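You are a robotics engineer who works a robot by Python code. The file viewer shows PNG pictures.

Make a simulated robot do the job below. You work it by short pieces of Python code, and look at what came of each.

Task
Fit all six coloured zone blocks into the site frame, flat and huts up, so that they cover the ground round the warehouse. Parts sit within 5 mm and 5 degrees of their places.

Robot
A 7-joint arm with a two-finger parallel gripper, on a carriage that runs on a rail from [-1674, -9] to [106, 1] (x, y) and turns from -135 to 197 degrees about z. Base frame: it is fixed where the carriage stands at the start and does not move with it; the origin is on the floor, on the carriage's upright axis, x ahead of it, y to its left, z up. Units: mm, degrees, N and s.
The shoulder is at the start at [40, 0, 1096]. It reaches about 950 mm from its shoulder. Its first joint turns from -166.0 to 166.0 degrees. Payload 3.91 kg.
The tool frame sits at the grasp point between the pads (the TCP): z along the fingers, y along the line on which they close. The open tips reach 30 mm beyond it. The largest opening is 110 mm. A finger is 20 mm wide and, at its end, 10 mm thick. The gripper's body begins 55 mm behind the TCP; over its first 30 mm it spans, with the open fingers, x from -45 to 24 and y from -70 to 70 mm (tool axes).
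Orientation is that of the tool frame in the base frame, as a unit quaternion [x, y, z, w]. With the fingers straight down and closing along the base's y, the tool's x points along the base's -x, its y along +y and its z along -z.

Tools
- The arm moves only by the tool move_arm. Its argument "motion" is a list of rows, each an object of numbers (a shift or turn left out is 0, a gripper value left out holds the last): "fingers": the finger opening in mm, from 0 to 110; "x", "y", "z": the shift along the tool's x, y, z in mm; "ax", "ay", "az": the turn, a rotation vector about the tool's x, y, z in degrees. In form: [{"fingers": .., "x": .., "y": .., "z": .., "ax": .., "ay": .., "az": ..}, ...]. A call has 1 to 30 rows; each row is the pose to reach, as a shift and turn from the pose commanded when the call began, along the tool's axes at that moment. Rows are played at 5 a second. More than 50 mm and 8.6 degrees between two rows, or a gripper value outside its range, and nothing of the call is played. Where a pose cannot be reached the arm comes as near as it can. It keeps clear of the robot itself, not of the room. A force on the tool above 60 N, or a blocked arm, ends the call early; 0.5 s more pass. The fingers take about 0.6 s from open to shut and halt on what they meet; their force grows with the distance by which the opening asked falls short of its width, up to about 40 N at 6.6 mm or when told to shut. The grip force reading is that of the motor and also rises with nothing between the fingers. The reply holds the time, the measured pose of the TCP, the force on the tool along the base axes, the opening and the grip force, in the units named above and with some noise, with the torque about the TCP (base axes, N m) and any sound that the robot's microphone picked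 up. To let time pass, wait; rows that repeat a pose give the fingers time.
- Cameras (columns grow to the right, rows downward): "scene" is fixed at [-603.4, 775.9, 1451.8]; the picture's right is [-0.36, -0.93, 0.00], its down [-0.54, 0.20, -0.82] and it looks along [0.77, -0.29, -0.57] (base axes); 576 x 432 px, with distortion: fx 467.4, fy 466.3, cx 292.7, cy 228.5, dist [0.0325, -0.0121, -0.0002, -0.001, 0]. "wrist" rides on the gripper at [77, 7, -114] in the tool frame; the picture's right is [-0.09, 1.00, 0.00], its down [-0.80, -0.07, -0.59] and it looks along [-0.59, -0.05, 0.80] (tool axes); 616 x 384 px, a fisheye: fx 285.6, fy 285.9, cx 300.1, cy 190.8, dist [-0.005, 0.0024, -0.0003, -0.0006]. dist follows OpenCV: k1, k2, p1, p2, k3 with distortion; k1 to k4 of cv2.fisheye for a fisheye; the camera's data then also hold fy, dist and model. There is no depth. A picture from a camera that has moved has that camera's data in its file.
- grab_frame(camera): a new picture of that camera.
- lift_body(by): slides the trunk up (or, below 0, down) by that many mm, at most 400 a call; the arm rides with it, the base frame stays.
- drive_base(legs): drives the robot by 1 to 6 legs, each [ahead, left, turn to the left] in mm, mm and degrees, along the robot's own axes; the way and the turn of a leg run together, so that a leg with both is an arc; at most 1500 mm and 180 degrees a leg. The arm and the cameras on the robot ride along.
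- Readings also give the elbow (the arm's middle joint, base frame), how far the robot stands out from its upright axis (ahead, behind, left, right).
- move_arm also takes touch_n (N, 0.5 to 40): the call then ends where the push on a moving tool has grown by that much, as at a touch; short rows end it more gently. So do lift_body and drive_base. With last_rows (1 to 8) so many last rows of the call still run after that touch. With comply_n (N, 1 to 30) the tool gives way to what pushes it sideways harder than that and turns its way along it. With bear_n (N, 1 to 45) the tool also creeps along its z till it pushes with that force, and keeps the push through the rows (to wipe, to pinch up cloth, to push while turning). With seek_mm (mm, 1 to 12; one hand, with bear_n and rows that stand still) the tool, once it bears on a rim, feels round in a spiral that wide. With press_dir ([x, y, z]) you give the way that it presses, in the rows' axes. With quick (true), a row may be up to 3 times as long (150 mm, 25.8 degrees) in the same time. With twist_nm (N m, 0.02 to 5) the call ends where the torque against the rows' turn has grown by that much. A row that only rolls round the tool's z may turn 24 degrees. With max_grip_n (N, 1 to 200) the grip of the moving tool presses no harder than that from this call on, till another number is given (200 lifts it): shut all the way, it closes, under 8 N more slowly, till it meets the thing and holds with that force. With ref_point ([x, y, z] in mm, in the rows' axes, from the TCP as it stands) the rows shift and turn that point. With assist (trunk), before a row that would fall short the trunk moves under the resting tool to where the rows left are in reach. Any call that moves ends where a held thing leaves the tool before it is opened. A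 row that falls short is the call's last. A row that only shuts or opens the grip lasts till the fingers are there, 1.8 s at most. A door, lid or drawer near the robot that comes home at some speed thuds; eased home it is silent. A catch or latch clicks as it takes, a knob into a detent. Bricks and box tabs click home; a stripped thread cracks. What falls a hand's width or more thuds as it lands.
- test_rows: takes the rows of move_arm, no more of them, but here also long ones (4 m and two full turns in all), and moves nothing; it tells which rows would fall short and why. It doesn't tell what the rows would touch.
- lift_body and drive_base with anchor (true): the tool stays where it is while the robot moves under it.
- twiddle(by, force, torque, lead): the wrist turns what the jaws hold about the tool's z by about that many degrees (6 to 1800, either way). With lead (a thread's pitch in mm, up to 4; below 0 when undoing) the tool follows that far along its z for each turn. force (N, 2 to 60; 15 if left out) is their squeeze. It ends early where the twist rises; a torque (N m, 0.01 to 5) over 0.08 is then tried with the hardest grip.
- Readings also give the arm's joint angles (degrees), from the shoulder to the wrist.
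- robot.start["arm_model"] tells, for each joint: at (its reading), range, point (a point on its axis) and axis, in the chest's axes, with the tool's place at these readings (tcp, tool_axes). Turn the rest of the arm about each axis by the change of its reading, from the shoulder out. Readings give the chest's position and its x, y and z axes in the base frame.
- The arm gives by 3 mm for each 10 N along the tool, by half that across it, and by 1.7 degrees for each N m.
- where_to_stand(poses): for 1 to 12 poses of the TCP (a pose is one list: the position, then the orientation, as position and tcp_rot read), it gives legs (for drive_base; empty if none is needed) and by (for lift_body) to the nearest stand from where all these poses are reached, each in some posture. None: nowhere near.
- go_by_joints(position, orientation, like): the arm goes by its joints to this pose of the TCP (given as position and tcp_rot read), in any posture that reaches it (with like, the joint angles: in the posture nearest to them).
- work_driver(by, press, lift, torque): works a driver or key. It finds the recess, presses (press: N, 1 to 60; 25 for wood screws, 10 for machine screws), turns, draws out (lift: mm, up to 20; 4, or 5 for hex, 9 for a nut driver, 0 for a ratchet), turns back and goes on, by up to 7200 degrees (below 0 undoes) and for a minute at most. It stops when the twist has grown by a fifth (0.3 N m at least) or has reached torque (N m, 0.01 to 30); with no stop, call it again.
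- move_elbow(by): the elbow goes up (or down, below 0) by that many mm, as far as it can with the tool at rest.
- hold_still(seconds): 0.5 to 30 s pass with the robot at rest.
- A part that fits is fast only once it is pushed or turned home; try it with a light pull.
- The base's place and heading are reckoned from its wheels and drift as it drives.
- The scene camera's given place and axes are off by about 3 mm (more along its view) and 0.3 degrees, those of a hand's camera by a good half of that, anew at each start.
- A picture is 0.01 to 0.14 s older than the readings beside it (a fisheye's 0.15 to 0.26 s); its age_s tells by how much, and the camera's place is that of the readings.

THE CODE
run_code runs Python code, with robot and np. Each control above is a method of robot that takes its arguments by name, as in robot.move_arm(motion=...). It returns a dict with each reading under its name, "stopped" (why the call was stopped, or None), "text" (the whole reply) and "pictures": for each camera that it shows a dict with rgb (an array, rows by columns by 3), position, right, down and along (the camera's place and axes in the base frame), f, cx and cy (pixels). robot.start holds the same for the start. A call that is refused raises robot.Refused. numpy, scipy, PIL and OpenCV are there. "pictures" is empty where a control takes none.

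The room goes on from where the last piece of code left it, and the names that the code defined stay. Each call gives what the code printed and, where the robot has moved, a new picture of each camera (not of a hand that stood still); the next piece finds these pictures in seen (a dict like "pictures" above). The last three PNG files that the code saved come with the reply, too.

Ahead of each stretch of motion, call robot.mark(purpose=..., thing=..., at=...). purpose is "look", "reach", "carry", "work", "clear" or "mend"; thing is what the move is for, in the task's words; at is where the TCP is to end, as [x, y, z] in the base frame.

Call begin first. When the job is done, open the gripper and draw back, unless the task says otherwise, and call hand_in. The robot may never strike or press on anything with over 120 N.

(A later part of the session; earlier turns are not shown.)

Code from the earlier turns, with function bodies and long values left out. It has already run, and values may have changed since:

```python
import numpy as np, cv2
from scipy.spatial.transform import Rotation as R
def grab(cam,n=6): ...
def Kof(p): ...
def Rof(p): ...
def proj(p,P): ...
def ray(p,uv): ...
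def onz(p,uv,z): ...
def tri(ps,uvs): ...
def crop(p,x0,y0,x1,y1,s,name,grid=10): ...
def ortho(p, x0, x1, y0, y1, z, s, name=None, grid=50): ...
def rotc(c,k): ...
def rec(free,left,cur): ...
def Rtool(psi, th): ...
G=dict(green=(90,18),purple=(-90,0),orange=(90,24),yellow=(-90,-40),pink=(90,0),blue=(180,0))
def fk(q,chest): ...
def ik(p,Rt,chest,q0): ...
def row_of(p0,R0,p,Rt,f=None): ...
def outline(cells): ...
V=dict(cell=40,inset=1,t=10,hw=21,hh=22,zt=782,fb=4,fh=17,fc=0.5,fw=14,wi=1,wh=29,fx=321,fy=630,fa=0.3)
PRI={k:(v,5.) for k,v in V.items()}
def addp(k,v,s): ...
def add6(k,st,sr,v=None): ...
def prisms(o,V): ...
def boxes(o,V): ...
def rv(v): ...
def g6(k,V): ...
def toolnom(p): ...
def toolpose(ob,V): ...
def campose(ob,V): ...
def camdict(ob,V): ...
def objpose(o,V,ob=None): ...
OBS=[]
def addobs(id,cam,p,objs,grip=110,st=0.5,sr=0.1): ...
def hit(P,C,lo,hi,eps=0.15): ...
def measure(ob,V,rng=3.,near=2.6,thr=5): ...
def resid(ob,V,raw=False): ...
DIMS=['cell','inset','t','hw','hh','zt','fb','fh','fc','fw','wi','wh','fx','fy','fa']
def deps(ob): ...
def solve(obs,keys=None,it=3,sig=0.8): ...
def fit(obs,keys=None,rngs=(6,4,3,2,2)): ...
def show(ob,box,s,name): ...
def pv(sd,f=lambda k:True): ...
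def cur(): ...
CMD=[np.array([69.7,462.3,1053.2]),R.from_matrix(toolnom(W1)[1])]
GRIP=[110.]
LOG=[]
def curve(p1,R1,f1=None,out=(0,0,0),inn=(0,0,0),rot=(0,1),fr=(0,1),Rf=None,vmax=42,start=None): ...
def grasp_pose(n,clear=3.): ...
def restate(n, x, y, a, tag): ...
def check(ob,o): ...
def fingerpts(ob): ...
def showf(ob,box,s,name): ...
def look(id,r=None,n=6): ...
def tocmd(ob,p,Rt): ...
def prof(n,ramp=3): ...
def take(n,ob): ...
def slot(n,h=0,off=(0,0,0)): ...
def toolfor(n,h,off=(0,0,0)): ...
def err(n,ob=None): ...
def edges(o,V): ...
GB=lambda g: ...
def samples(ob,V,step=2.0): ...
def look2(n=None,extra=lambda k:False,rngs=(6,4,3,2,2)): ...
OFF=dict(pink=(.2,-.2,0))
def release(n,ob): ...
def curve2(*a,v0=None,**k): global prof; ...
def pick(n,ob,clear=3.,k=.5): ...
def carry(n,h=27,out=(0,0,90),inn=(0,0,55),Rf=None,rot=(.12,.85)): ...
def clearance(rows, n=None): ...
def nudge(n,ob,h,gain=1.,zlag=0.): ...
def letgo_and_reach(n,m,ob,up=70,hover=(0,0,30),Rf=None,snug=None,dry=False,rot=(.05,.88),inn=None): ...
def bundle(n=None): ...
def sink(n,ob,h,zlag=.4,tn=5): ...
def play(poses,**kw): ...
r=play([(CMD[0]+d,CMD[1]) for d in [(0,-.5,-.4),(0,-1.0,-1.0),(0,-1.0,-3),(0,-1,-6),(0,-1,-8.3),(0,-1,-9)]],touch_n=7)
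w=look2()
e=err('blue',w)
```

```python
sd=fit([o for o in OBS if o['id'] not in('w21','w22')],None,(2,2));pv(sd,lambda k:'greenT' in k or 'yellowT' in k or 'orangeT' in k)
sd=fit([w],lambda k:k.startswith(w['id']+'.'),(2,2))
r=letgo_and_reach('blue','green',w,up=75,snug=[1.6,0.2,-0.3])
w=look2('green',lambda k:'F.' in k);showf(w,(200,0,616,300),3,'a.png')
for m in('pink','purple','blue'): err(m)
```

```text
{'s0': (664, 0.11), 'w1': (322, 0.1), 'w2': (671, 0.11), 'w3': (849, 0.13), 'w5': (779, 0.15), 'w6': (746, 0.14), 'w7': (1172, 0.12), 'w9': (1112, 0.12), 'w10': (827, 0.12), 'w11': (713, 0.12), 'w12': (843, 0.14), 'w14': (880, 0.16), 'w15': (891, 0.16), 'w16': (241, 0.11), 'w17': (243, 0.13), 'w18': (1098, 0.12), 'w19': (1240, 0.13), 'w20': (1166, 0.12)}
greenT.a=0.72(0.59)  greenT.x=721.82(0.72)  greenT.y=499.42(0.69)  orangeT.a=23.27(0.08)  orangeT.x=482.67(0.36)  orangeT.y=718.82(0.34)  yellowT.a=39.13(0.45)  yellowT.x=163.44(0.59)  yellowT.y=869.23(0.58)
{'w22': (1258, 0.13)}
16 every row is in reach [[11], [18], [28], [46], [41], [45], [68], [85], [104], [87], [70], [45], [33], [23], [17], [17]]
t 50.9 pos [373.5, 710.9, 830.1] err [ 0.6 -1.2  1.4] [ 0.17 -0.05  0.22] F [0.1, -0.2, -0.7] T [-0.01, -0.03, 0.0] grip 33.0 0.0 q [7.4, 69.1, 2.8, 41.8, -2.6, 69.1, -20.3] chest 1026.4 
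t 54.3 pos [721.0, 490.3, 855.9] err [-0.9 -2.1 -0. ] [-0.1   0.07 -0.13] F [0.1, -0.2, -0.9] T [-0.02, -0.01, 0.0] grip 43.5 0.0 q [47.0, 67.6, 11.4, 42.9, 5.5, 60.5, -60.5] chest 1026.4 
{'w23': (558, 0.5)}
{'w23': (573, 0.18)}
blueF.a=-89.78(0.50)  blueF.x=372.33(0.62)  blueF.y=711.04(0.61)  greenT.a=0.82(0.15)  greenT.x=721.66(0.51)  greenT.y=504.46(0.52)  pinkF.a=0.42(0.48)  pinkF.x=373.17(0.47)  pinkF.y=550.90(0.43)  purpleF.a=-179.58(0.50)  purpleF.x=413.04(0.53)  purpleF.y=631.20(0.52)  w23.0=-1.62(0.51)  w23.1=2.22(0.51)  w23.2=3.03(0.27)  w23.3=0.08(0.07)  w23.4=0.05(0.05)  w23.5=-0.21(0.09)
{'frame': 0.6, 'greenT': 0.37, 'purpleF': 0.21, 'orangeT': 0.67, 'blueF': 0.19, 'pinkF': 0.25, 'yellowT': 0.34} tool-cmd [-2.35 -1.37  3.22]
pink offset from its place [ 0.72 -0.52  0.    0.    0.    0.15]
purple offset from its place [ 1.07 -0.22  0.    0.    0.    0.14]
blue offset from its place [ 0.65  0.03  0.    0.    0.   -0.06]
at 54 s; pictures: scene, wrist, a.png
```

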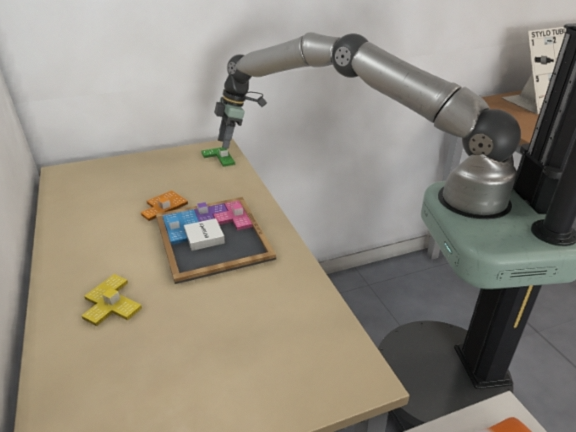

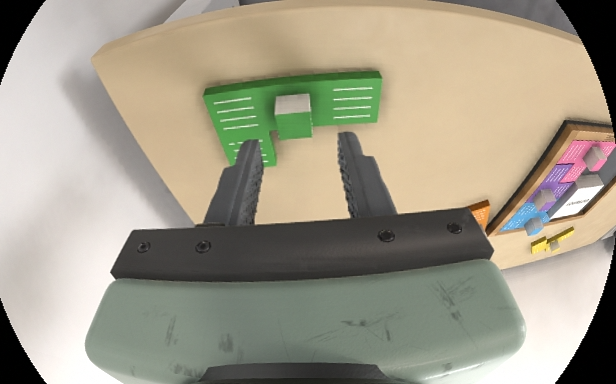

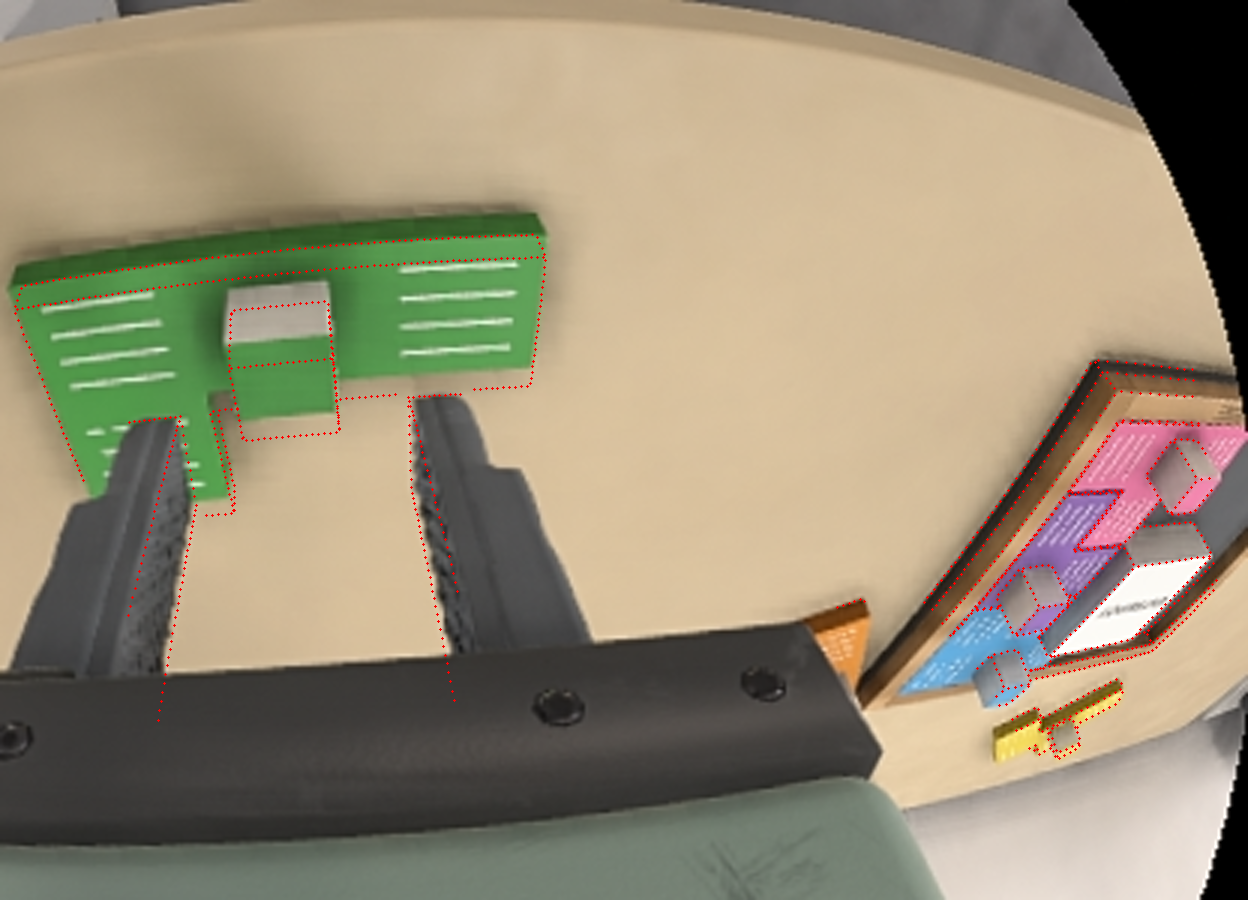

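```python
V['greenT.y']=498.7
for i in range(3): PRI[w['id']+'.%d'%i]=(0,2.)
sd=fit([w],lambda k:k.startswith((w['id']+'.','greenT')),(3,3,2,2));pv(sd);print(check(w,'greenT'))
OBS[:]=[o for o in OBS if o['id'] not in('w21','w22')]
sd=fit(OBS,None,(2,2));pv(sd,lambda k:k in DIMS or k.startswith((w['id']+'.','greenT','wc')))
print(toolpose(w,V)[0]-CMD[0],w['tool'][0]-CMD[0])
for m in('pink','purple','blue'): err(m)
showf(w,(190,40,616,300),3,'a.png')
```

```text
{'w23': (674, 0.11)}
greenT.a=0.94(0.13)  greenT.x=722.74(0.48)  greenT.y=499.69(0.59)  w23.0=-0.81(0.51)  w23.1=3.12(0.60)  w23.2=3.75(0.20)  w23.3=0.04(0.06)  w23.4=-0.00(0.05)  w23.5=-0.04(0.10)
0.7245370370370371
{'s0': (662, 0.11), 'w1': (322, 0.1), 'w2': (669, 0.12), 'w3': (849, 0.13), 'w5': (779, 0.15), 'w6': (745, 0.14), 'w7': (1172, 0.13), 'w9': (1108, 0.12), 'w10': (825, 0.12), 'w11': (714, 0.12), 'w12': (840, 0.14), 'w14': (878, 0.16), 'w15': (889, 0.16), 'w16': (241, 0.11), 'w17': (243, 0.12), 'w18': (1097, 0.12), 'w19': (1236, 0.13), 'w20': (1161, 0.12), 'w23': (672, 0.11)}
cell=39.91(0.05)  fa=0.27(0.06)  fb=6.26(0.06)  fc=0.83(0.10)  fh=15.42(0.06)  fw=13.72(0.03)  fx=312.24(0.28)  fy=630.94(0.26)  greenT.a=0.90(0.12)  greenT.x=722.41(0.61)  greenT.y=499.48(0.55)  hh=19.98(0.06)  hw=21.50(0.04)  inset=0.59(0.03)  t=9.43(0.05)  w23.0=-1.15(0.63)  w23.1=2.88(0.58)  w23.2=3.60(0.27)  w23.3=0.06(0.06)  w23.4=-0.02(0.05)  w23.5=-0.09(0.07)  wc0=1.65(0.27)  wc1=0.63(0.23)  wc2=-3.18(0.34)  wc3=-0.16(0.03)  wc4=0.07(0.04)  wc5=0.11(0.06)  wh=27.46(0.09)  wi=0.52(0.05)  zt=781.76(0.38)
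[-1.87867094 -0.71042193  3.77803712] [-0.72788887 -3.59213869  0.18189901]
pink offset from its place [ 0.77 -0.68  0.    0.    0.   -0.14]
purple offset from its place [0.56 0.79 0.   0.   0.   0.21]
blue offset from its place [ 0.56  0.03  0.    0.    0.   -0.05]
at 54 s; pictures: a.png
```

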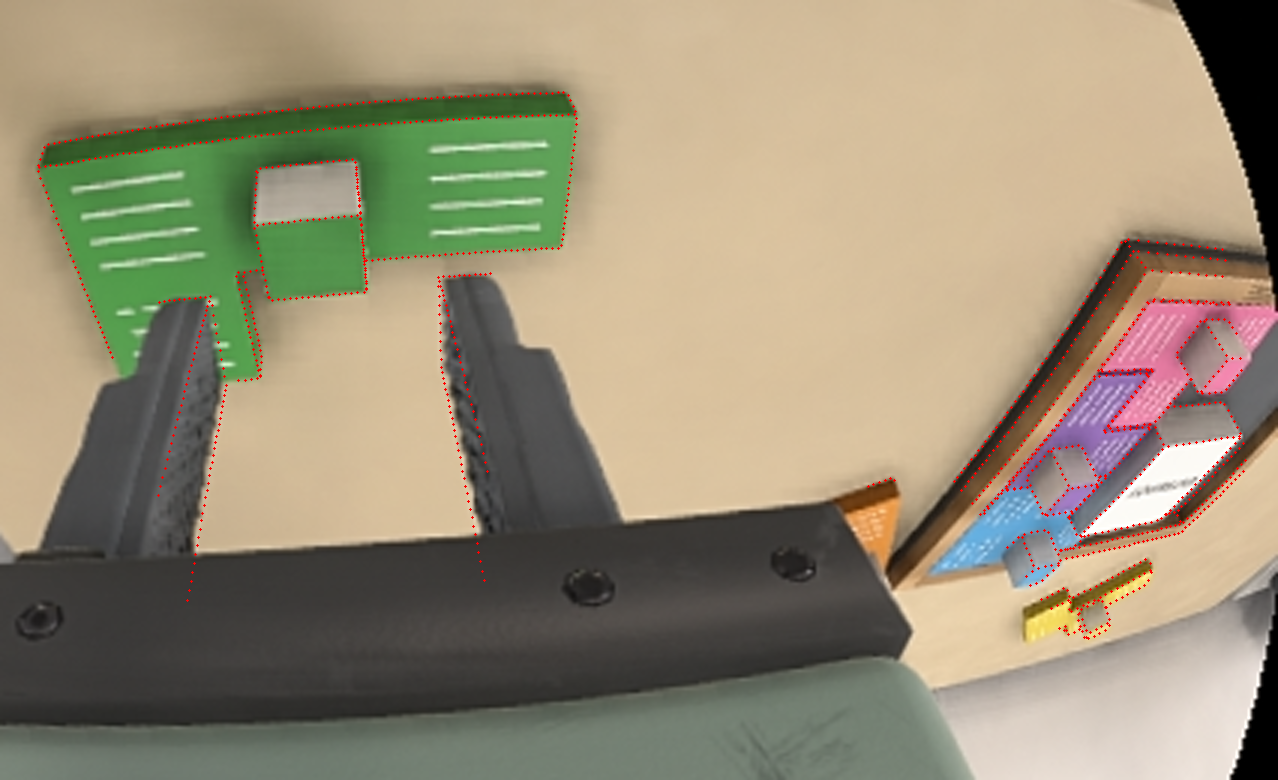

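```python
def look(id,r=None,n=6):
    r=r or LOG[-1][2]
    p=grab('wrist',n);ob=addobs(id,'wrist',p,cur(),grip=r['grip_width']);ob['cmd']=(CMD[0].copy(),CMD[1]);ob['r']=r
    m=(np.array(r['position'])+[-.5,0,1]+ob['tool'][0]+CMD[0]+[0,-1,1.3])/3-ob['tool'][0]
    for i in range(6): addp(id+'.%d'%i,m[i] if i<3 else 0,[1.1,1.,1.,.1,.1,.15][i])
    return ob
w=pick('green',w,clear=2.5);showf(w,(170,60,440,240),5,'b.png')
OFF['green']=(.6,.6,0)
rows=carry('green',h=14,out=(0,0,100),inn=(0,0,115),rot=(.08,.9));cl=clearance(rows,'green');print(cl)
```

```text
t 56.1 pos [724.4, 492.9, 824.9] err [ 0.9 -0.  -0.4] [0.11 0.09 0.09] F [0.1, 0.1, -0.1] T [-0.01, 0.02, -0.01] grip 21.1 22.9 q [46.8, 70.7, 11.5, 41.4, 5.4, 58.9, -61.5] chest 1026.4 
{'w24': (570, 0.16)}
in hand [ 7.56  0.06 44.58]
{'w24': (568, 0.12)}
greenH.0=0.00(0.10)  greenH.1=0.03(0.09)  greenH.2=-0.05(0.18)  greenH.3=0.05(0.21)  greenH.4=-0.04(0.20)  greenH.5=-0.21(0.10)  w24.0=0.88(0.73)  w24.1=0.60(0.68)  w24.2=0.82(0.50)  w24.3=0.03(0.07)  w24.4=0.00(0.07)  w24.5=0.01(0.11)
0.8781869688385269 tool-cmd [-0.35 -0.63  1.37]
19 every row is in reach
[[198, 221], [191, 220], [177, 209], [158, 190], [128, 170], [101, 141], [80, 115], [72, 96], [63, 88], [57, 77], [56, 69], [54, 67], [49, 72], [42, 64], [38, 58], [33, 53], [13, 31], [5, 23], [5, 23]]
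at 56 s; pictures: scene, wrist, b.png
```

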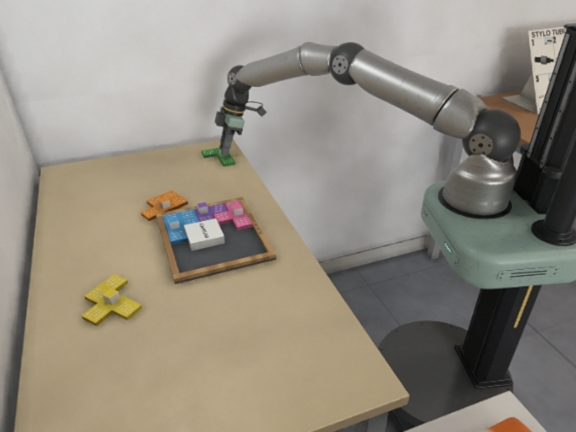

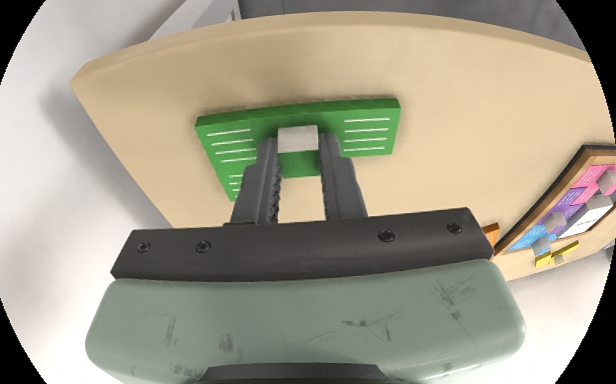

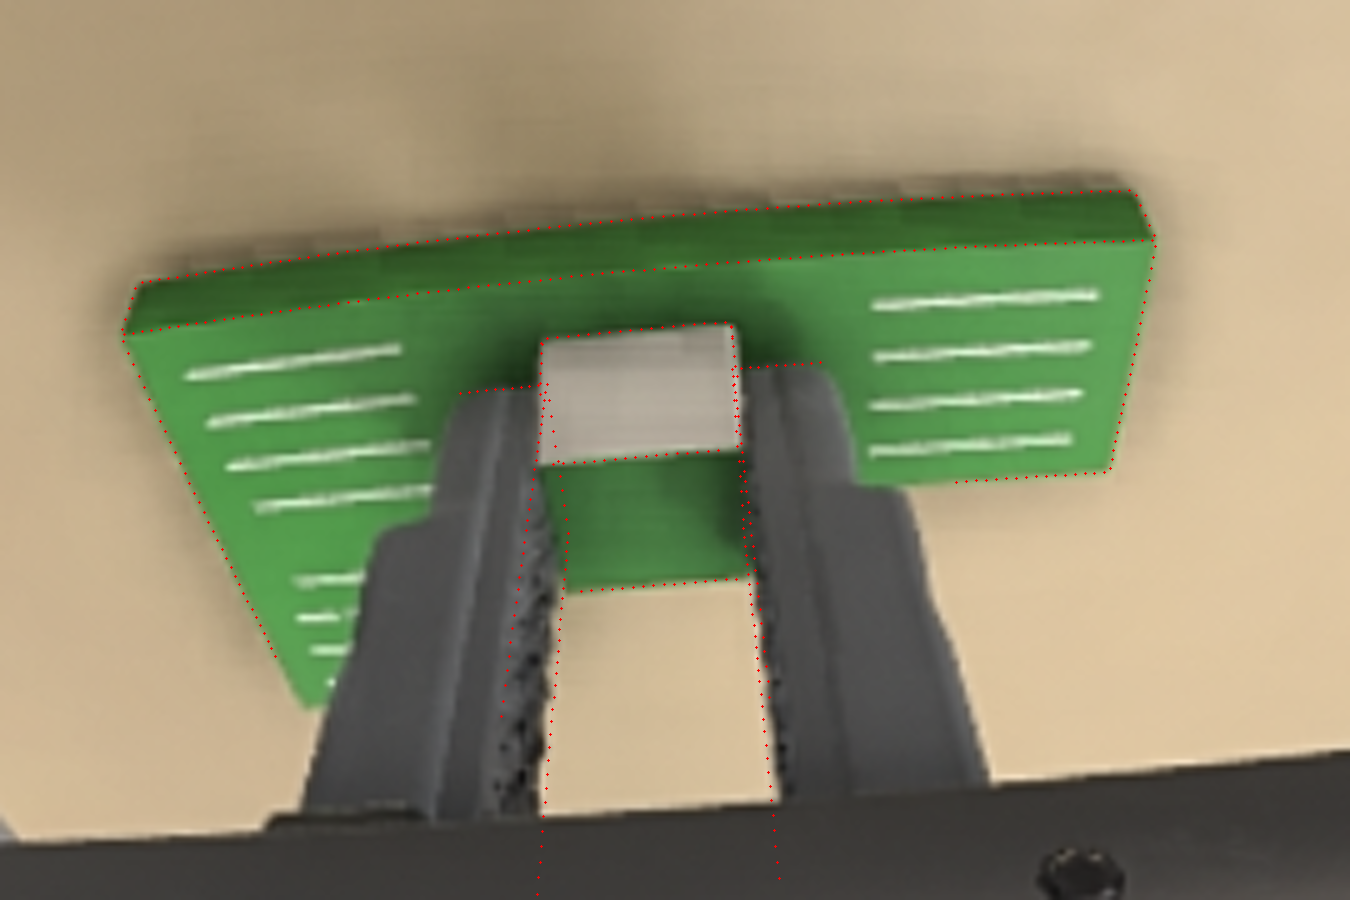

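```python
OFF['green']=(1.5,1.5,0)
rows=carry('green',h=15,out=(0,0,100),inn=(0,0,105),rot=(.08,.9))
r=play(rows)
w=look2('green');e=err('green',w);showf(w,(90,40,560,250),3,'a.png')
```

```text
19 every row is in reach
t 60.2 pos [208.5, 591.2, 847.8] err [ 1.  -0.6  0.1] [ 0.07 -0.1  -0.09] F [0.0, 0.1, -1.1] T [0.02, 0.0, 0.0] grip 21.1 23.2 q [-35.8, 47.1, -34.2, 95.9, 9.3, 41.4, 80.0] chest 1026.4 
{'w25': (1254, 0.2)}
{'w25': (1319, 0.15)}
greenH.0=0.24(0.11)  greenH.1=0.13(0.09)  greenH.2=-0.15(0.19)  greenH.3=-0.04(0.22)  greenH.4=0.06(0.21)  greenH.5=-0.22(0.11)  w25.0=1.14(0.08)  w25.1=0.53(0.16)  w25.2=-0.74(0.13)  w25.3=-0.03(0.05)  w25.4=-0.10(0.06)  w25.5=0.00(0.04)
{'frame': 0.84, 'greenH': 0.76, 'purpleF': 0, 'orangeT': 0, 'blueF': 0.54, 'pinkF': 0.39, 'yellowT': 0.72} tool-cmd [ 1.58 -1.18  2.31]
green offset from its place [ 3.04  0.44 17.36  0.13 -0.18 -0.04]
at 60 s; pictures: scene, wrist, a.png
```

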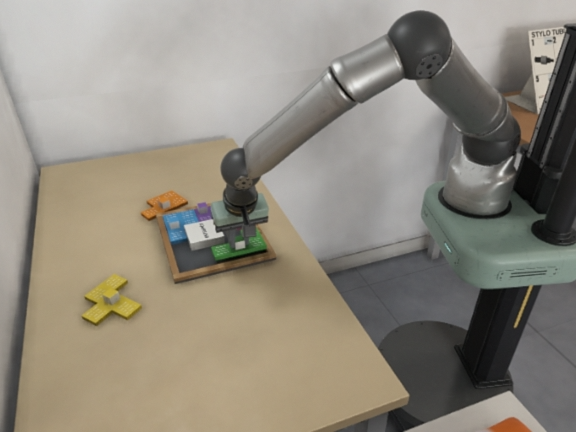

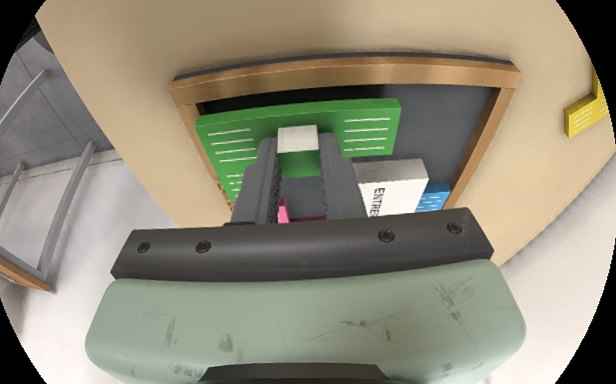

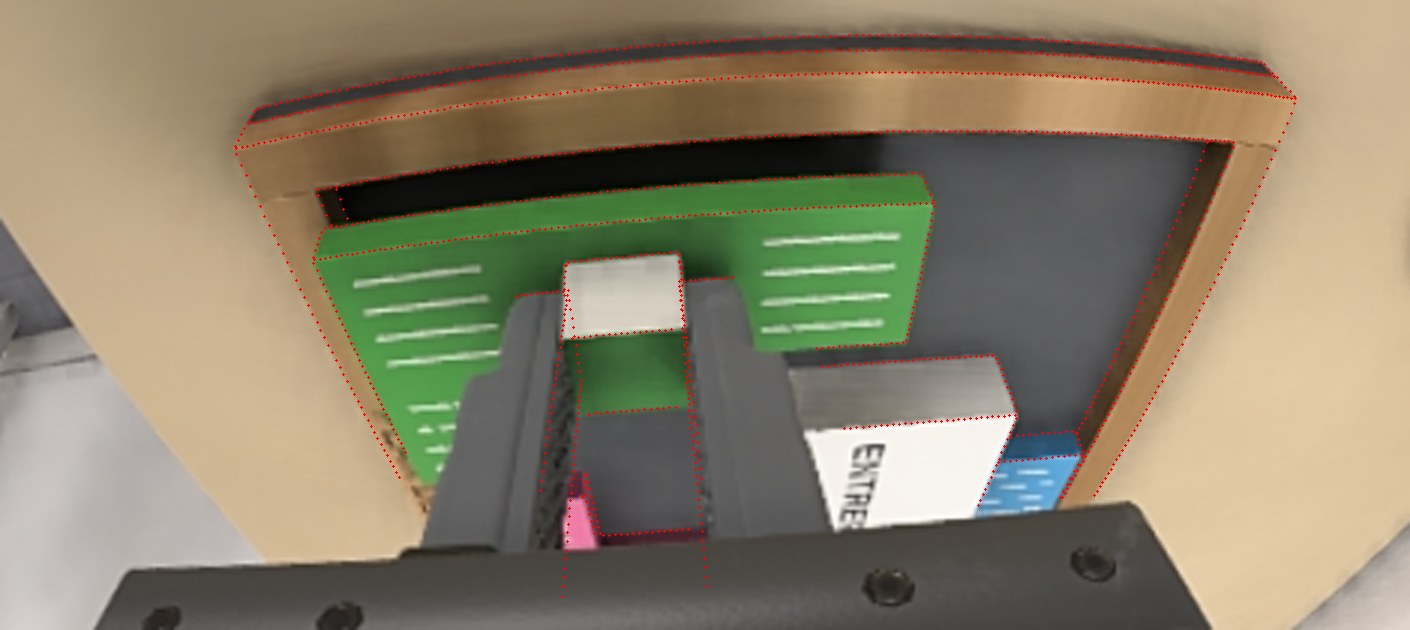

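```python
r=play([(CMD[0]+d,CMD[1]) for d in [(-.5,.5,-2),(-1,.5,-6.5),(-1.2,.4,-11),(-2.6,-.7,-14.3),(-3.5,-1.4,-15.8),(-3.5,-1.4,-16.8)]],touch_n=6)
w=look2();e=err('green',w)
crop(w['p'],150,50,450,230,5,'a.png',grid=0);
sd=fit(OBS,None,(2,2));pv(sd,lambda k:k in DIMS or k.startswith(('yellowT','wc')));e=err('green',w)
for m in('pink','purple','blue'): err(m)
```

```text
t 61.8 pos [205.9, 590.4, 832.3] err [ 1.9 -0.   1.4] [ 0.07 -0.1  -0.09] F [0.1, 0.8, 0.3] T [0.02, 0.03, 0.02] grip 21.1 23.0 q [-35.8, 48.6, -33.6, 96.4, 9.9, 39.7, 80.5] chest 1026.4 
{'w26': (1000, 0.17)}
{'w26': (963, 0.15)}
w26.0=1.32(0.10)  w26.1=0.32(0.17)  w26.2=1.06(0.15)  w26.3=-0.04(0.06)  w26.4=-0.07(0.07)  w26.5=-0.05(0.04)
{'frame': 0.75, 'greenH': 0.35, 'purpleF': 0, 'orangeT': 0, 'blueF': 0.5, 'pinkF': 0, 'yellowT': 0.72} tool-cmd [ 1.01 -1.24  2.39]
green offset from its place [-1.15 -1.    0.63  0.12 -0.04  0.04]
{'s0': (662, 0.11), 'w1': (322, 0.09), 'w2': (669, 0.12), 'w3': (847, 0.13), 'w5': (780, 0.15), 'w6': (746, 0.14), 'w7': (1170, 0.13), 'w9': (1104, 0.12), 'w10': (826, 0.12), 'w11': (711, 0.12), 'w12': (841, 0.15), 'w14': (878, 0.16), 'w15': (885, 0.16), 'w16': (241, 0.11), 'w17': (243, 0.14), 'w18': (1096, 0.13), 'w19': (1239, 0.13), 'w20': (1166, 0.12), 'w23': (672, 0.11), 'w24': (568, 0.12), 'w25': (1321, 0.14), 'w26': (965, 0.15)}
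cell=39.92(0.05)  fa=0.26(0.05)  fb=6.24(0.05)  fc=0.84(0.09)  fh=15.42(0.05)  fw=13.75(0.03)  fx=312.21(0.25)  fy=631.08(0.23)  hh=19.97(0.05)  hw=21.51(0.04)  inset=0.60(0.03)  t=9.47(0.05)  wc0=1.60(0.24)  wc1=0.64(0.21)  wc2=-3.15(0.32)  wc3=-0.15(0.03)  wc4=0.05(0.03)  wc5=0.12(0.06)  wh=27.42(0.07)  wi=0.52(0.05)  yellowT.a=39.07(0.23)  yellowT.x=163.63(0.43)  yellowT.y=869.62(0.45)  zt=781.64(0.34)
green offset from its place [-1.07 -1.1   0.66  0.09 -0.09  0.06]
pink offset from its place [ 0.8  -0.73  0.    0.    0.   -0.13]
purple offset from its place [0.59 0.84 0.   0.   0.   0.26]
blue offset from its place [ 0.21 -0.37  0.    0.    0.   -0.02]
at 62 s; pictures: scene, wrist, a.png
```

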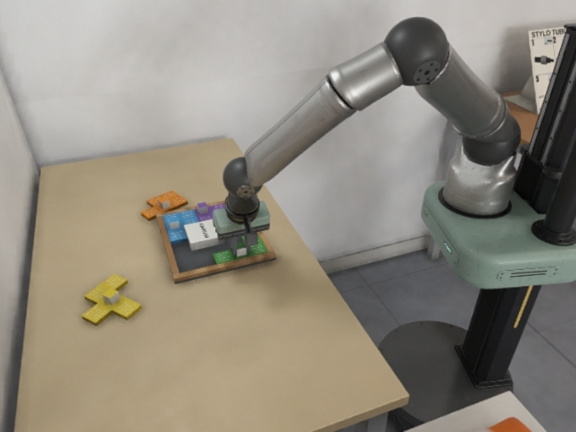

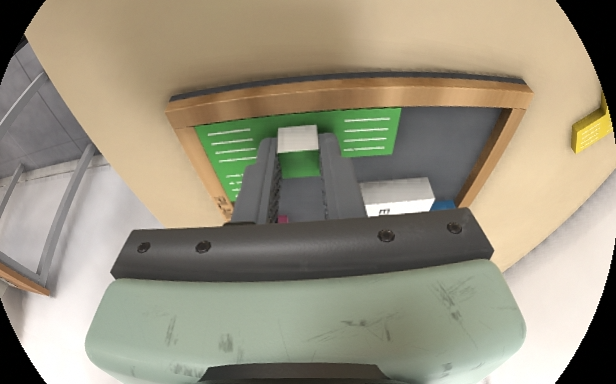

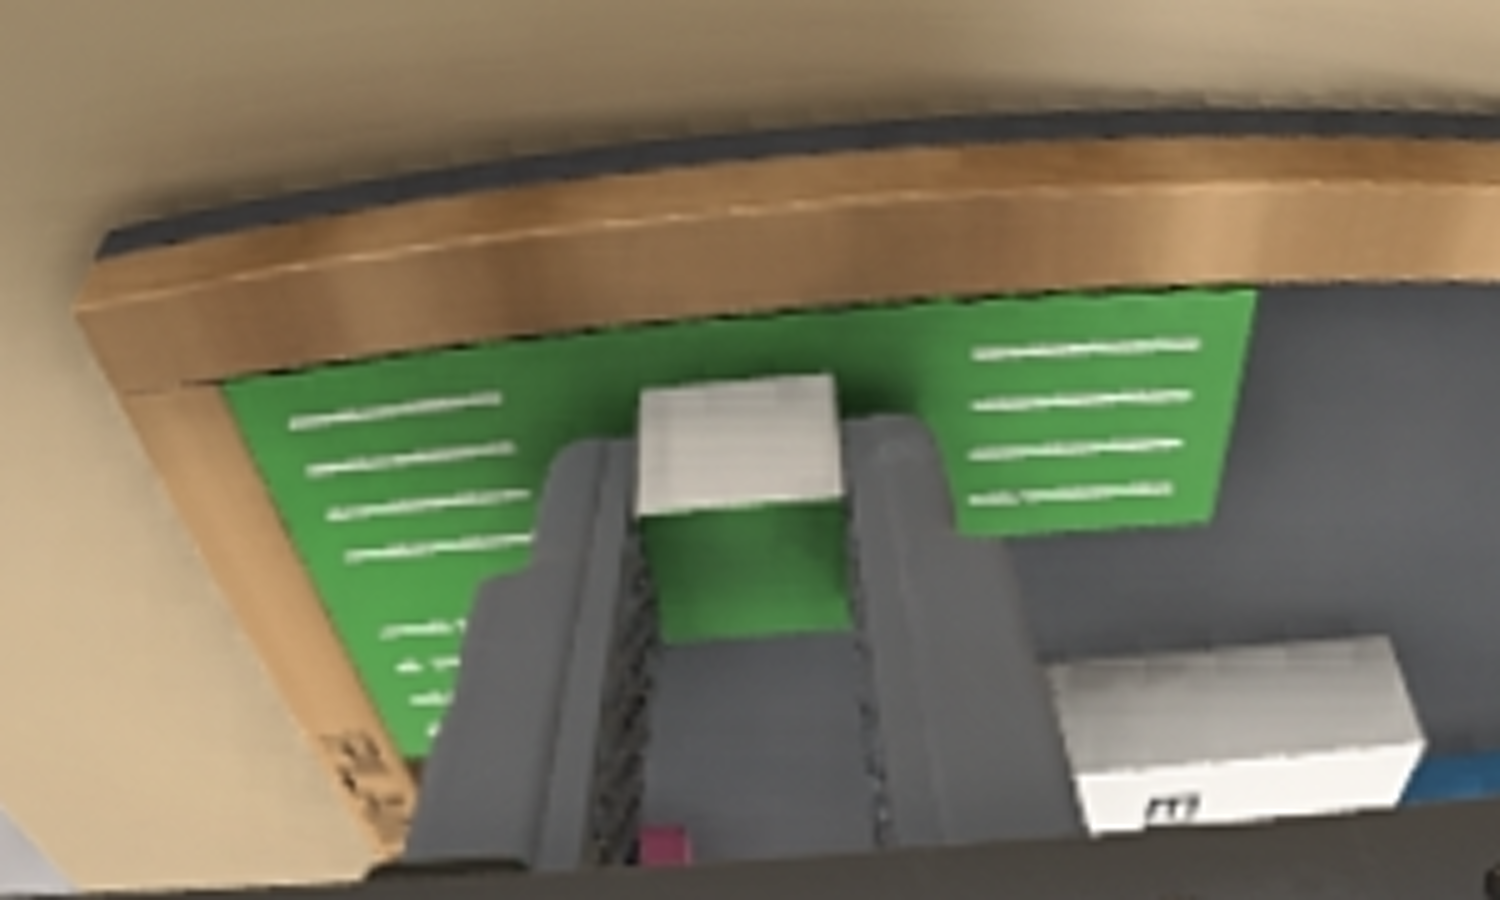

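```python
CH=(110.3,0.4,1026.4,75.7)
for th in(-40,-43,-46):
    G['yellow']=(-90,th);pg,Rg=grasp_pose('yellow')
    to,Mo=objpose('yellowT',V);ts,Ms=slot('yellow');D=R.from_matrix(Ms@Mo.T);pp=ts+D.apply(pg-to);Rp=D*Rg
    print(th,pg.round(1),[ (q.round(0),round(e,1)) for q,e in (ik(pg,Rg,CH,[0,70,0,40,40,50,100]),ik(pp,Rp,CH,[0,70,0,40,0,90,0]),ik(pp+[0,0,60],Rp,CH,[0,70,0,40,0,90,0]))],clearance([(pp,Rp,36)]))
G['yellow']=(-90,-43)
rows=letgo_and_reach('green','yellow',w,up=70,dry=True)
```

```text
-40 [173.4 857.6 823.5] [(array([ -4.,  77.,  -0.,  34.,  41.,  49., 108.]), np.float64(0.0)), (array([ -1.,  74.,  -0.,  40.,  -9., 105., -13.]), np.float64(0.0)), (array([ -1.,  69.,  -0.,  41., -10., 110., -14.]), np.float64(0.0))] [[8]]
-43 [174.  856.8 822.9] [(array([ -3.,  76.,   0.,  37.,  47.,  46., 102.]), np.float64(0.0)), (array([ -1.,  77.,  -0.,  34., -10., 111., -14.]), np.float64(0.0)), (array([ -1.,  72.,  -0.,  35., -10., 115., -15.]), np.float64(0.0))] [[7]]
-46 [174.6 856.1 822.1] [(array([-2., 75.,  0., 41., 53., 45., 97.]), np.float64(0.0)), (array([ -4.,  81., -13.,  29.,  -0., 115., -18.]), np.float64(3.3)), (array([ -5.,  72., -15.,  36.,   0., 115., -19.]), np.float64(9.6))] [[6]]
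16 every row is in reach [[16], [29], [37], [42], [49], [54], [56], [57], [58], [58], [60], [44], [32], [23], [17], [17]]
at 62 s; pictures: scene, wrist
```

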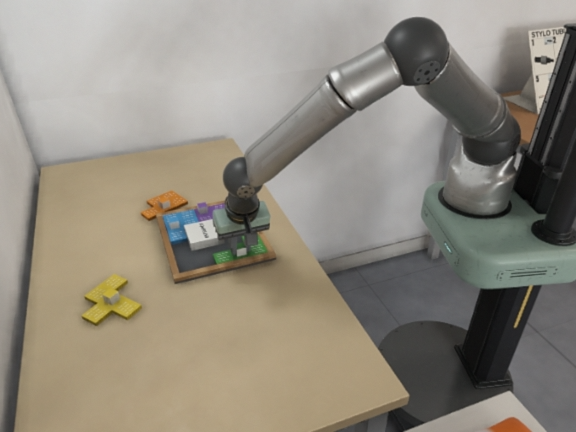

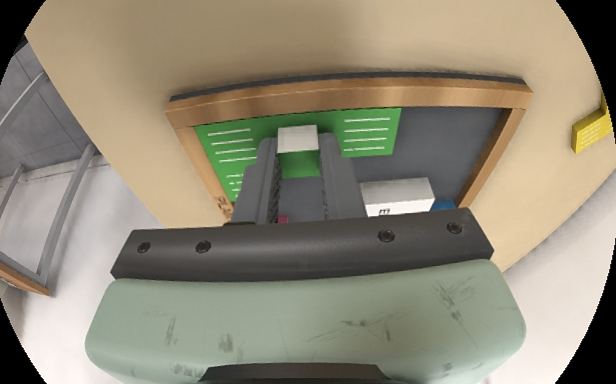

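```python
G['yellow']=(-90,-40)
r=letgo_and_reach('green','yellow',w,up=60)
w=look2('yellow');showf(w,(100,0,560,250),3,'a.png')
```

```text
15 every row is in reach [[16], [29], [35], [39], [45], [49], [50], [51], [51], [58], [44], [29], [23], [17], [17]]
t 62.4 pos [205.9, 590.4, 832.2] err [ 1.9 -0.   1.3] [ 0.07 -0.1  -0.09] F [-0.2, -0.4, 0.2] T [-0.01, -0.04, 0.0] grip 33.3 0.0 q [-35.8, 48.6, -33.5, 96.3, 9.9, 39.8, 80.5] chest 1026.4 
t 65.8 pos [174.5, 857.8, 854.9] err [1.1 0.2 1.4] [-0.13 -0.18 -0.1 ] F [-0.3, 0.2, 0.0] T [0.01, 0.04, 0.02] grip 44.0 0.1 q [-6.8, 74.7, -11.6, 34.5, 52.2, 52.5, 106.9] chest 1026.4 
{'w27': (161, 0.17)}
{'w27': (161, 0.16)}
w27.0=0.07(1.10)  w27.1=-0.35(1.00)  w27.2=-0.58(0.41)  w27.3=0.00(0.10)  w27.4=0.00(0.10)  w27.5=-0.00(0.15)  yellowT.a=39.01(0.21)  yellowT.x=163.42(1.11)  yellowT.y=869.39(1.01)
{'frame': 0, 'greenF': 0, 'purpleF': 0, 'orangeT': 0, 'blueF': 0, 'pinkF': 0, 'yellowT': 0.55} tool-cmd [ 0.27 -0.22  2.13]
at 66 s; pictures: scene, wrist, a.png
```

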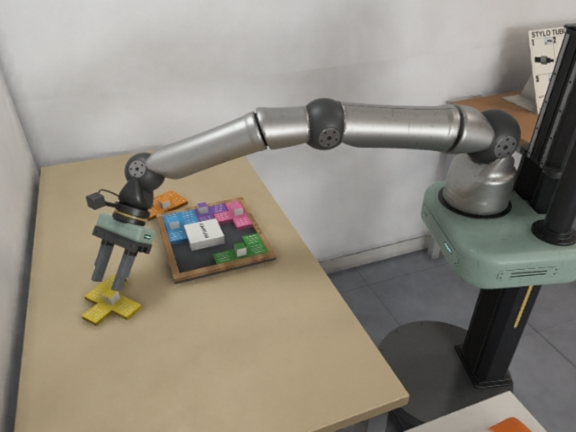

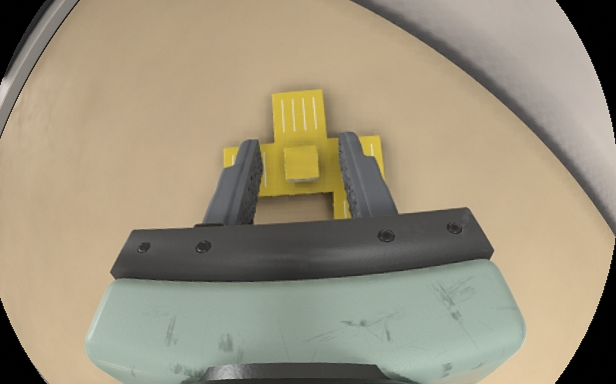

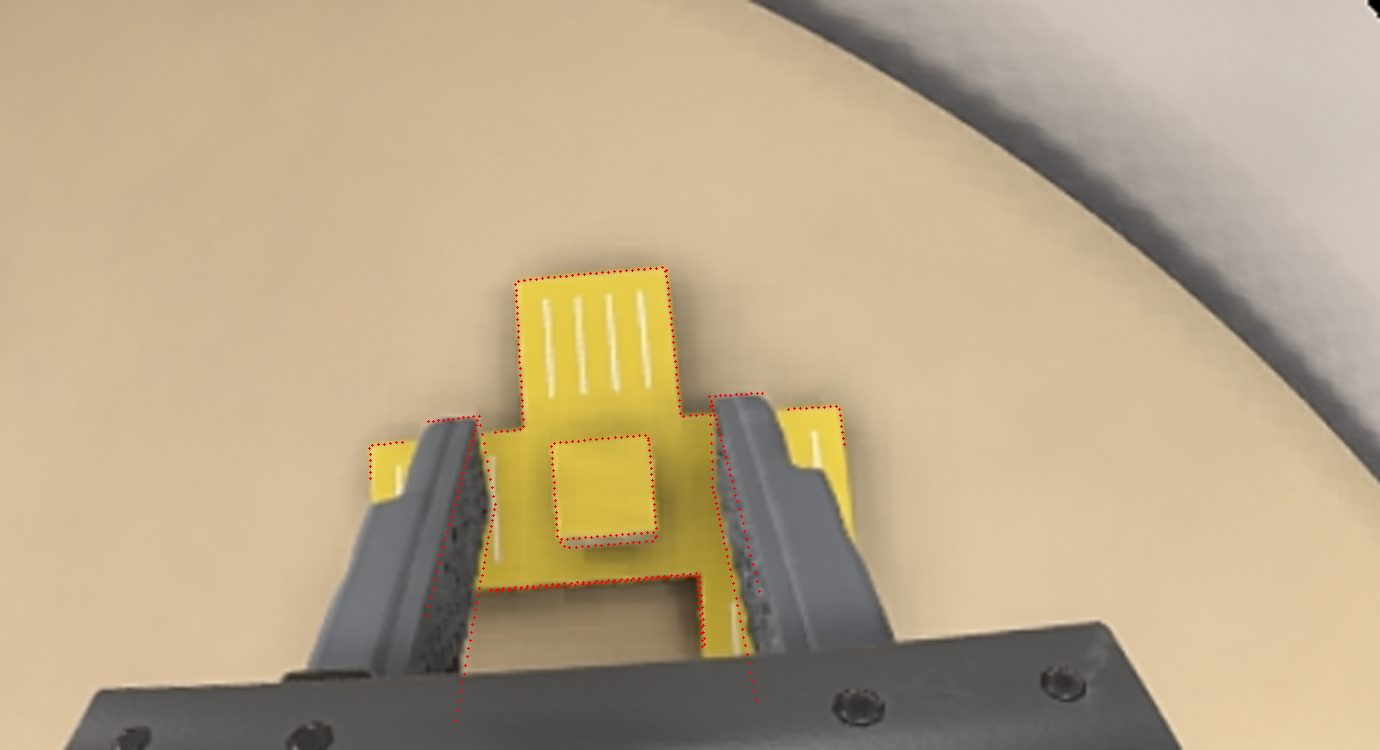

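```python
w=pick('yellow',w,clear=2.0);showf(w,(170,60,440,240),5,'b.png')
OFF['yellow']=(0.0,0.2,0)
def swing(n,h,hmid,N=24):
    p1,R1=toolfor(n,h,OFF[n]);p0,R0=CMD;wv=(R1*R0.inv()).as_rotvec();b=np.array([0,0,-205.])
    w0=p0+R0.apply(b);w1=p1+R1.apply(b);zm=p1[2]-h+hmid
    i=np.arange(N);v=np.clip(np.minimum(i/2.5,(N-2-i)/3.),0,1);v[-3]*=.5;S=np.cumsum(v)/v.sum();rows=[]
    sm=lambda x:(lambda y:y*y*(3-2*y))(np.clip(x,0,1))
    for k,s in enumerate(S):
        Rk=R.from_rotvec(wv*s)*R0;p=w0+(w1-w0)*s+np.array([-3,-14,0])*np.sin(np.pi*s)-Rk.apply(b)
        p[2]=p0[2]+(zm-p0[2])*sm((k+1)/6)+(p1[2]-zm)*sm((k-(N-6))/4.6);rows.append((p,Rk))
    return rows
rows=swing('yellow',27,52,24)
print(max(np.degrees((b[1]*a[1].inv()).magnitude()) for a,b in zip(rows,rows[1:])),robot.test_rows(motion=[row_of(CMD[0],CMD[1],*q) for q in rows])['text'],clearance(rows,'yellow'))
q=np.array(LOG[-1][2]['joint angles'])
for p_,R_ in rows[::3]+rows[-1:]: q,e=ik(p_,R_,CH,q);print(p_.round(0),q.round(0),round(e,1))
```

```text
t 67.5 pos [173.3, 859.0, 824.7] err [0.8 0.9 2.2] [ 0.12 -0.22 -0.22] F [-0.1, 0.4, -0.7] T [0.0, 0.04, -0.02] grip 21.4 22.0 q [-6.5, 77.8, -10.8, 33.1, 52.5, 51.0, 105.6] chest 1026.4 
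{'w28': (252, 0.13)}
in hand [-14.89  -0.13  42.25]
{'w28': (252, 0.13)}
w28.0=-1.67(1.10)  w28.1=0.75(1.00)  w28.2=1.09(1.00)  w28.3=0.00(0.10)  w28.4=0.00(0.10)  w28.5=0.00(0.15)  yellowH.0=0.01(0.09)  yellowH.1=0.00(0.07)  yellowH.2=-0.02(0.19)  yellowH.3=0.00(0.29)  yellowH.4=0.03(0.18)  yellowH.5=0.01(0.14)
0.7791798107255521 tool-cmd [ 0.98 -0.43  1.7 ]
7.415662096130335 every row is in reach [[88, 48], [83, 57], [75, 69], [69, 82], [67, 88], [64, 84], [55, 81], [48, 79], [43, 77], [43, 73], [43, 67], [39, 62], [26, 57], [23, 48], [23, 38], [23, 35], [23, 35], [23, 35], [23, 37], [20, 44], [14, 37], [12, 30], [7, 25], [6, 24]]
[173. 858. 827.] [ -4.  77.  -0.  33.  41.  49. 108.] 0.0
[150. 824. 866.] [-3. 71.  0. 39. 43. 60. 94.] 0.0
[135. 769. 882.] [-3. 68.  0. 43. 42. 73. 76.] 0.0
[139. 712. 882.] [-2. 67.  0. 46. 37. 86. 59.] 0.0
[163. 662. 882.] [-2. 66.  0. 46. 28. 97. 41.] 0.0
[204. 626. 882.] [ -1.  67.   0.  45.  15. 105.  21.] 0.0
[257. 608. 882.] [ -1.  68.  -0.  43.   0. 109.  -0.] 0.0
[292. 607. 864.] [ -0.  71.  -0.  41.  -9. 108. -14.] 0.0
[292. 607. 857.] [ -0.  71.   0.  41.  -9. 107. -14.] 0.0
at 68 s; pictures: scene, wrist, b.png
```

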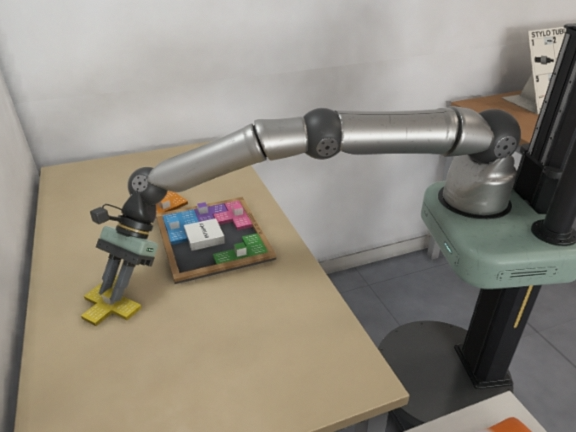

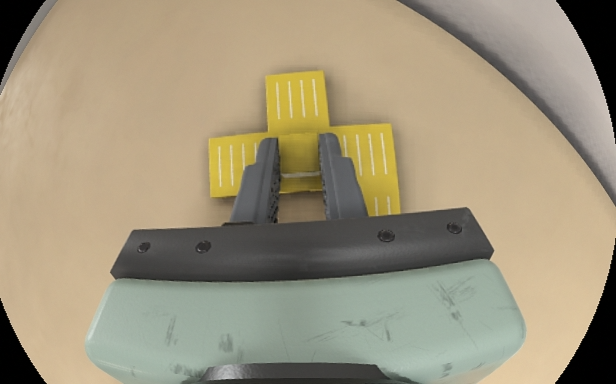

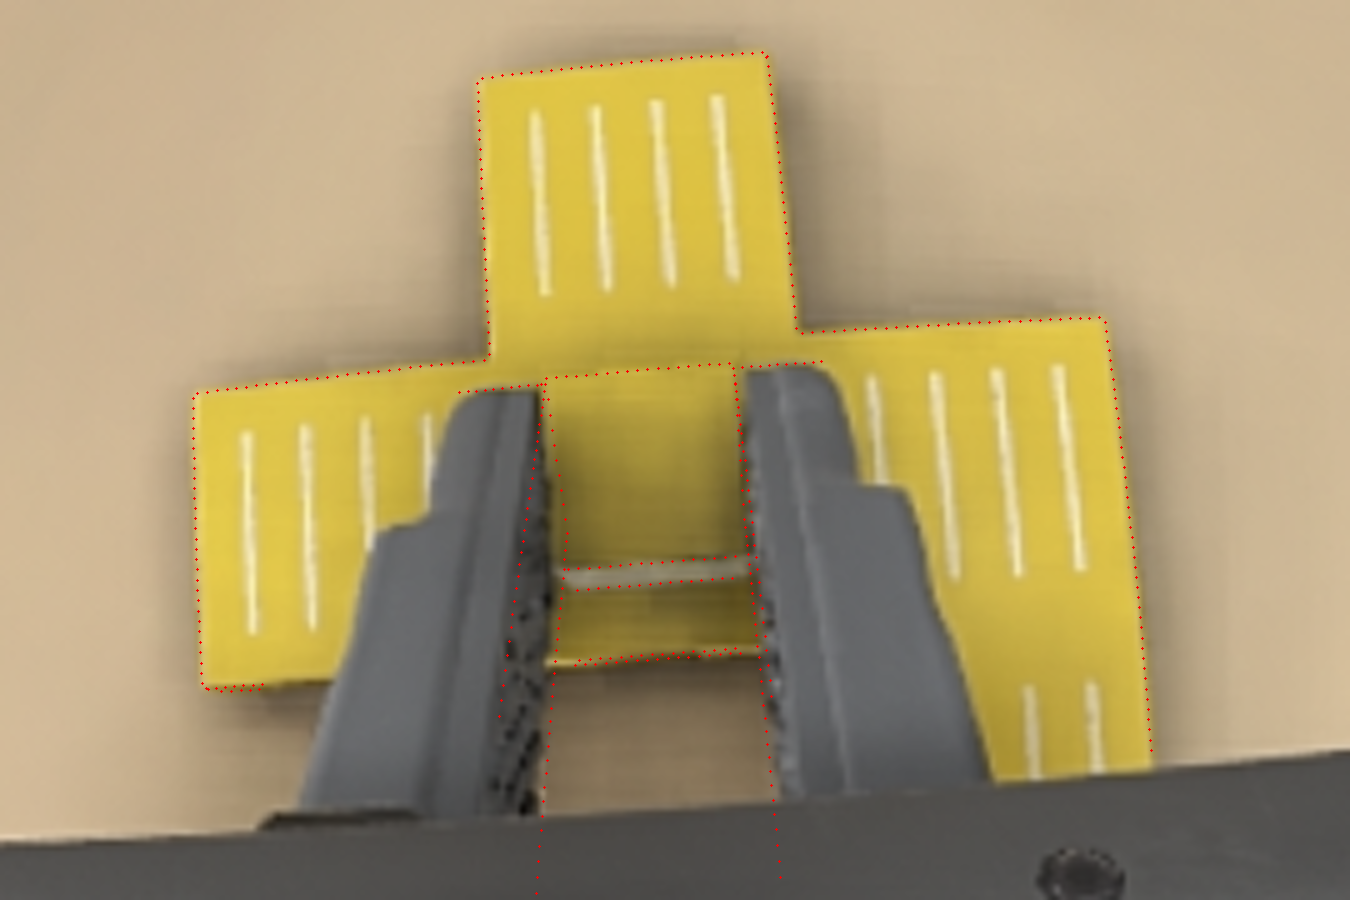

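```python
OFF['yellow']=(-1.3,0.2,0)
rows=swing('yellow',26,52,24)
robot.mark(purpose='carry',thing='yellow zone block',at=[float(v) for v in toolfor('yellow',0)[0]])
r=play(rows)
w=look2('yellow',lambda k:'greenF' in k or 'pinkF' in k);e=err('yellow',w);showf(w,(60,0,560,250),3,'a.png')
bundle()
```

```text
t 72.6 pos [293.0, 606.2, 856.2] err [ 1.8 -0.8  0.4] [-0.14  0.17 -0.25] F [0.4, -0.1, -0.4] T [-0.02, -0.04, -0.01] grip 21.4 21.8 q [-2.9, 71.4, -7.9, 40.7, -2.7, 106.9, -16.5] chest 1026.3 
{'w29': (638, 0.31)}
{'w29': (633, 0.2)}
greenF.a=-89.68(0.47)  greenF.x=211.20(0.20)  greenF.y=589.81(0.21)  pinkF.a=0.38(0.29)  pinkF.x=373.05(0.21)  pinkF.y=550.86(0.17)  w29.0=-1.05(0.22)  w29.1=-1.44(0.15)  w29.2=2.19(0.17)  w29.3=-0.02(0.09)  w29.4=0.04(0.08)  w29.5=0.03(0.06)  yellowH.0=0.02(0.11)  yellowH.1=0.17(0.08)  yellowH.2=-0.37(0.24)  yellowH.3=-0.04(0.29)  yellowH.4=-0.08(0.18)  yellowH.5=0.09(0.15)
{'frame': 0.44, 'greenF': 0.25, 'purpleF': 0.14, 'orangeT': 0.67, 'blueF': 0, 'pinkF': 0.24, 'yellowH': 0.67} tool-cmd [ 0.09 -1.51  2.96]
yellow offset from its place [-1.7  -1.14 29.26  0.03  0.33 -0.31]
{'s0': (662, 0.11), 'w1': (321, 0.09), 'w2': (672, 0.12), 'w3': (851, 0.12), 'w5': (781, 0.15), 'w6': (747, 0.14), 'w7': (1173, 0.13), 'w9': (1106, 0.12), 'w10': (827, 0.12), 'w11': (711, 0.12), 'w12': (843, 0.15), 'w14': (879, 0.17), 'w15': (883, 0.16), 'w16': (241, 0.12), 'w17': (243, 0.13), 'w18': (1095, 0.13), 'w19': (1239, 0.13), 'w20': (1164, 0.12), 'w23': (674, 0.11), 'w24': (566, 0.12), 'w25': (1319, 0.14), 'w26': (965, 0.14), 'w27': (161, 0.16), 'w28': (252, 0.16), 'w29': (636, 0.23)}
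cell=39.90(0.05)  fa=0.28(0.05)  fb=6.24(0.05)  fc=0.88(0.09)  fh=15.41(0.05)  fw=13.75(0.03)  fx=312.26(0.22)  fy=631.07(0.20)  hh=19.95(0.05)  hw=21.54(0.04)  inset=0.57(0.03)  t=9.46(0.04)  wc0=1.67(0.23)  wc1=0.62(0.20)  wc2=-3.05(0.29)  wc3=-0.16(0.03)  wc4=0.05(0.03)  wc5=0.11(0.05)  wh=27.43(0.07)  wi=0.51(0.04)  zt=781.50(0.32)
green offset from its place [-1.42 -0.94  0.    0.    0.    0.05]
purple offset from its place [0.63 0.82 0.   0.   0.   0.32]
blue offset from its place [ 0.22 -0.4   0.    0.    0.   -0.01]
pink offset from its place [ 0.75 -0.76  0.    0.    0.   -0.13]
yellow offset from its place [-1.52 -1.31 29.18  0.    0.34 -0.28]
at 73 s; pictures: scene, wrist, a.png
```

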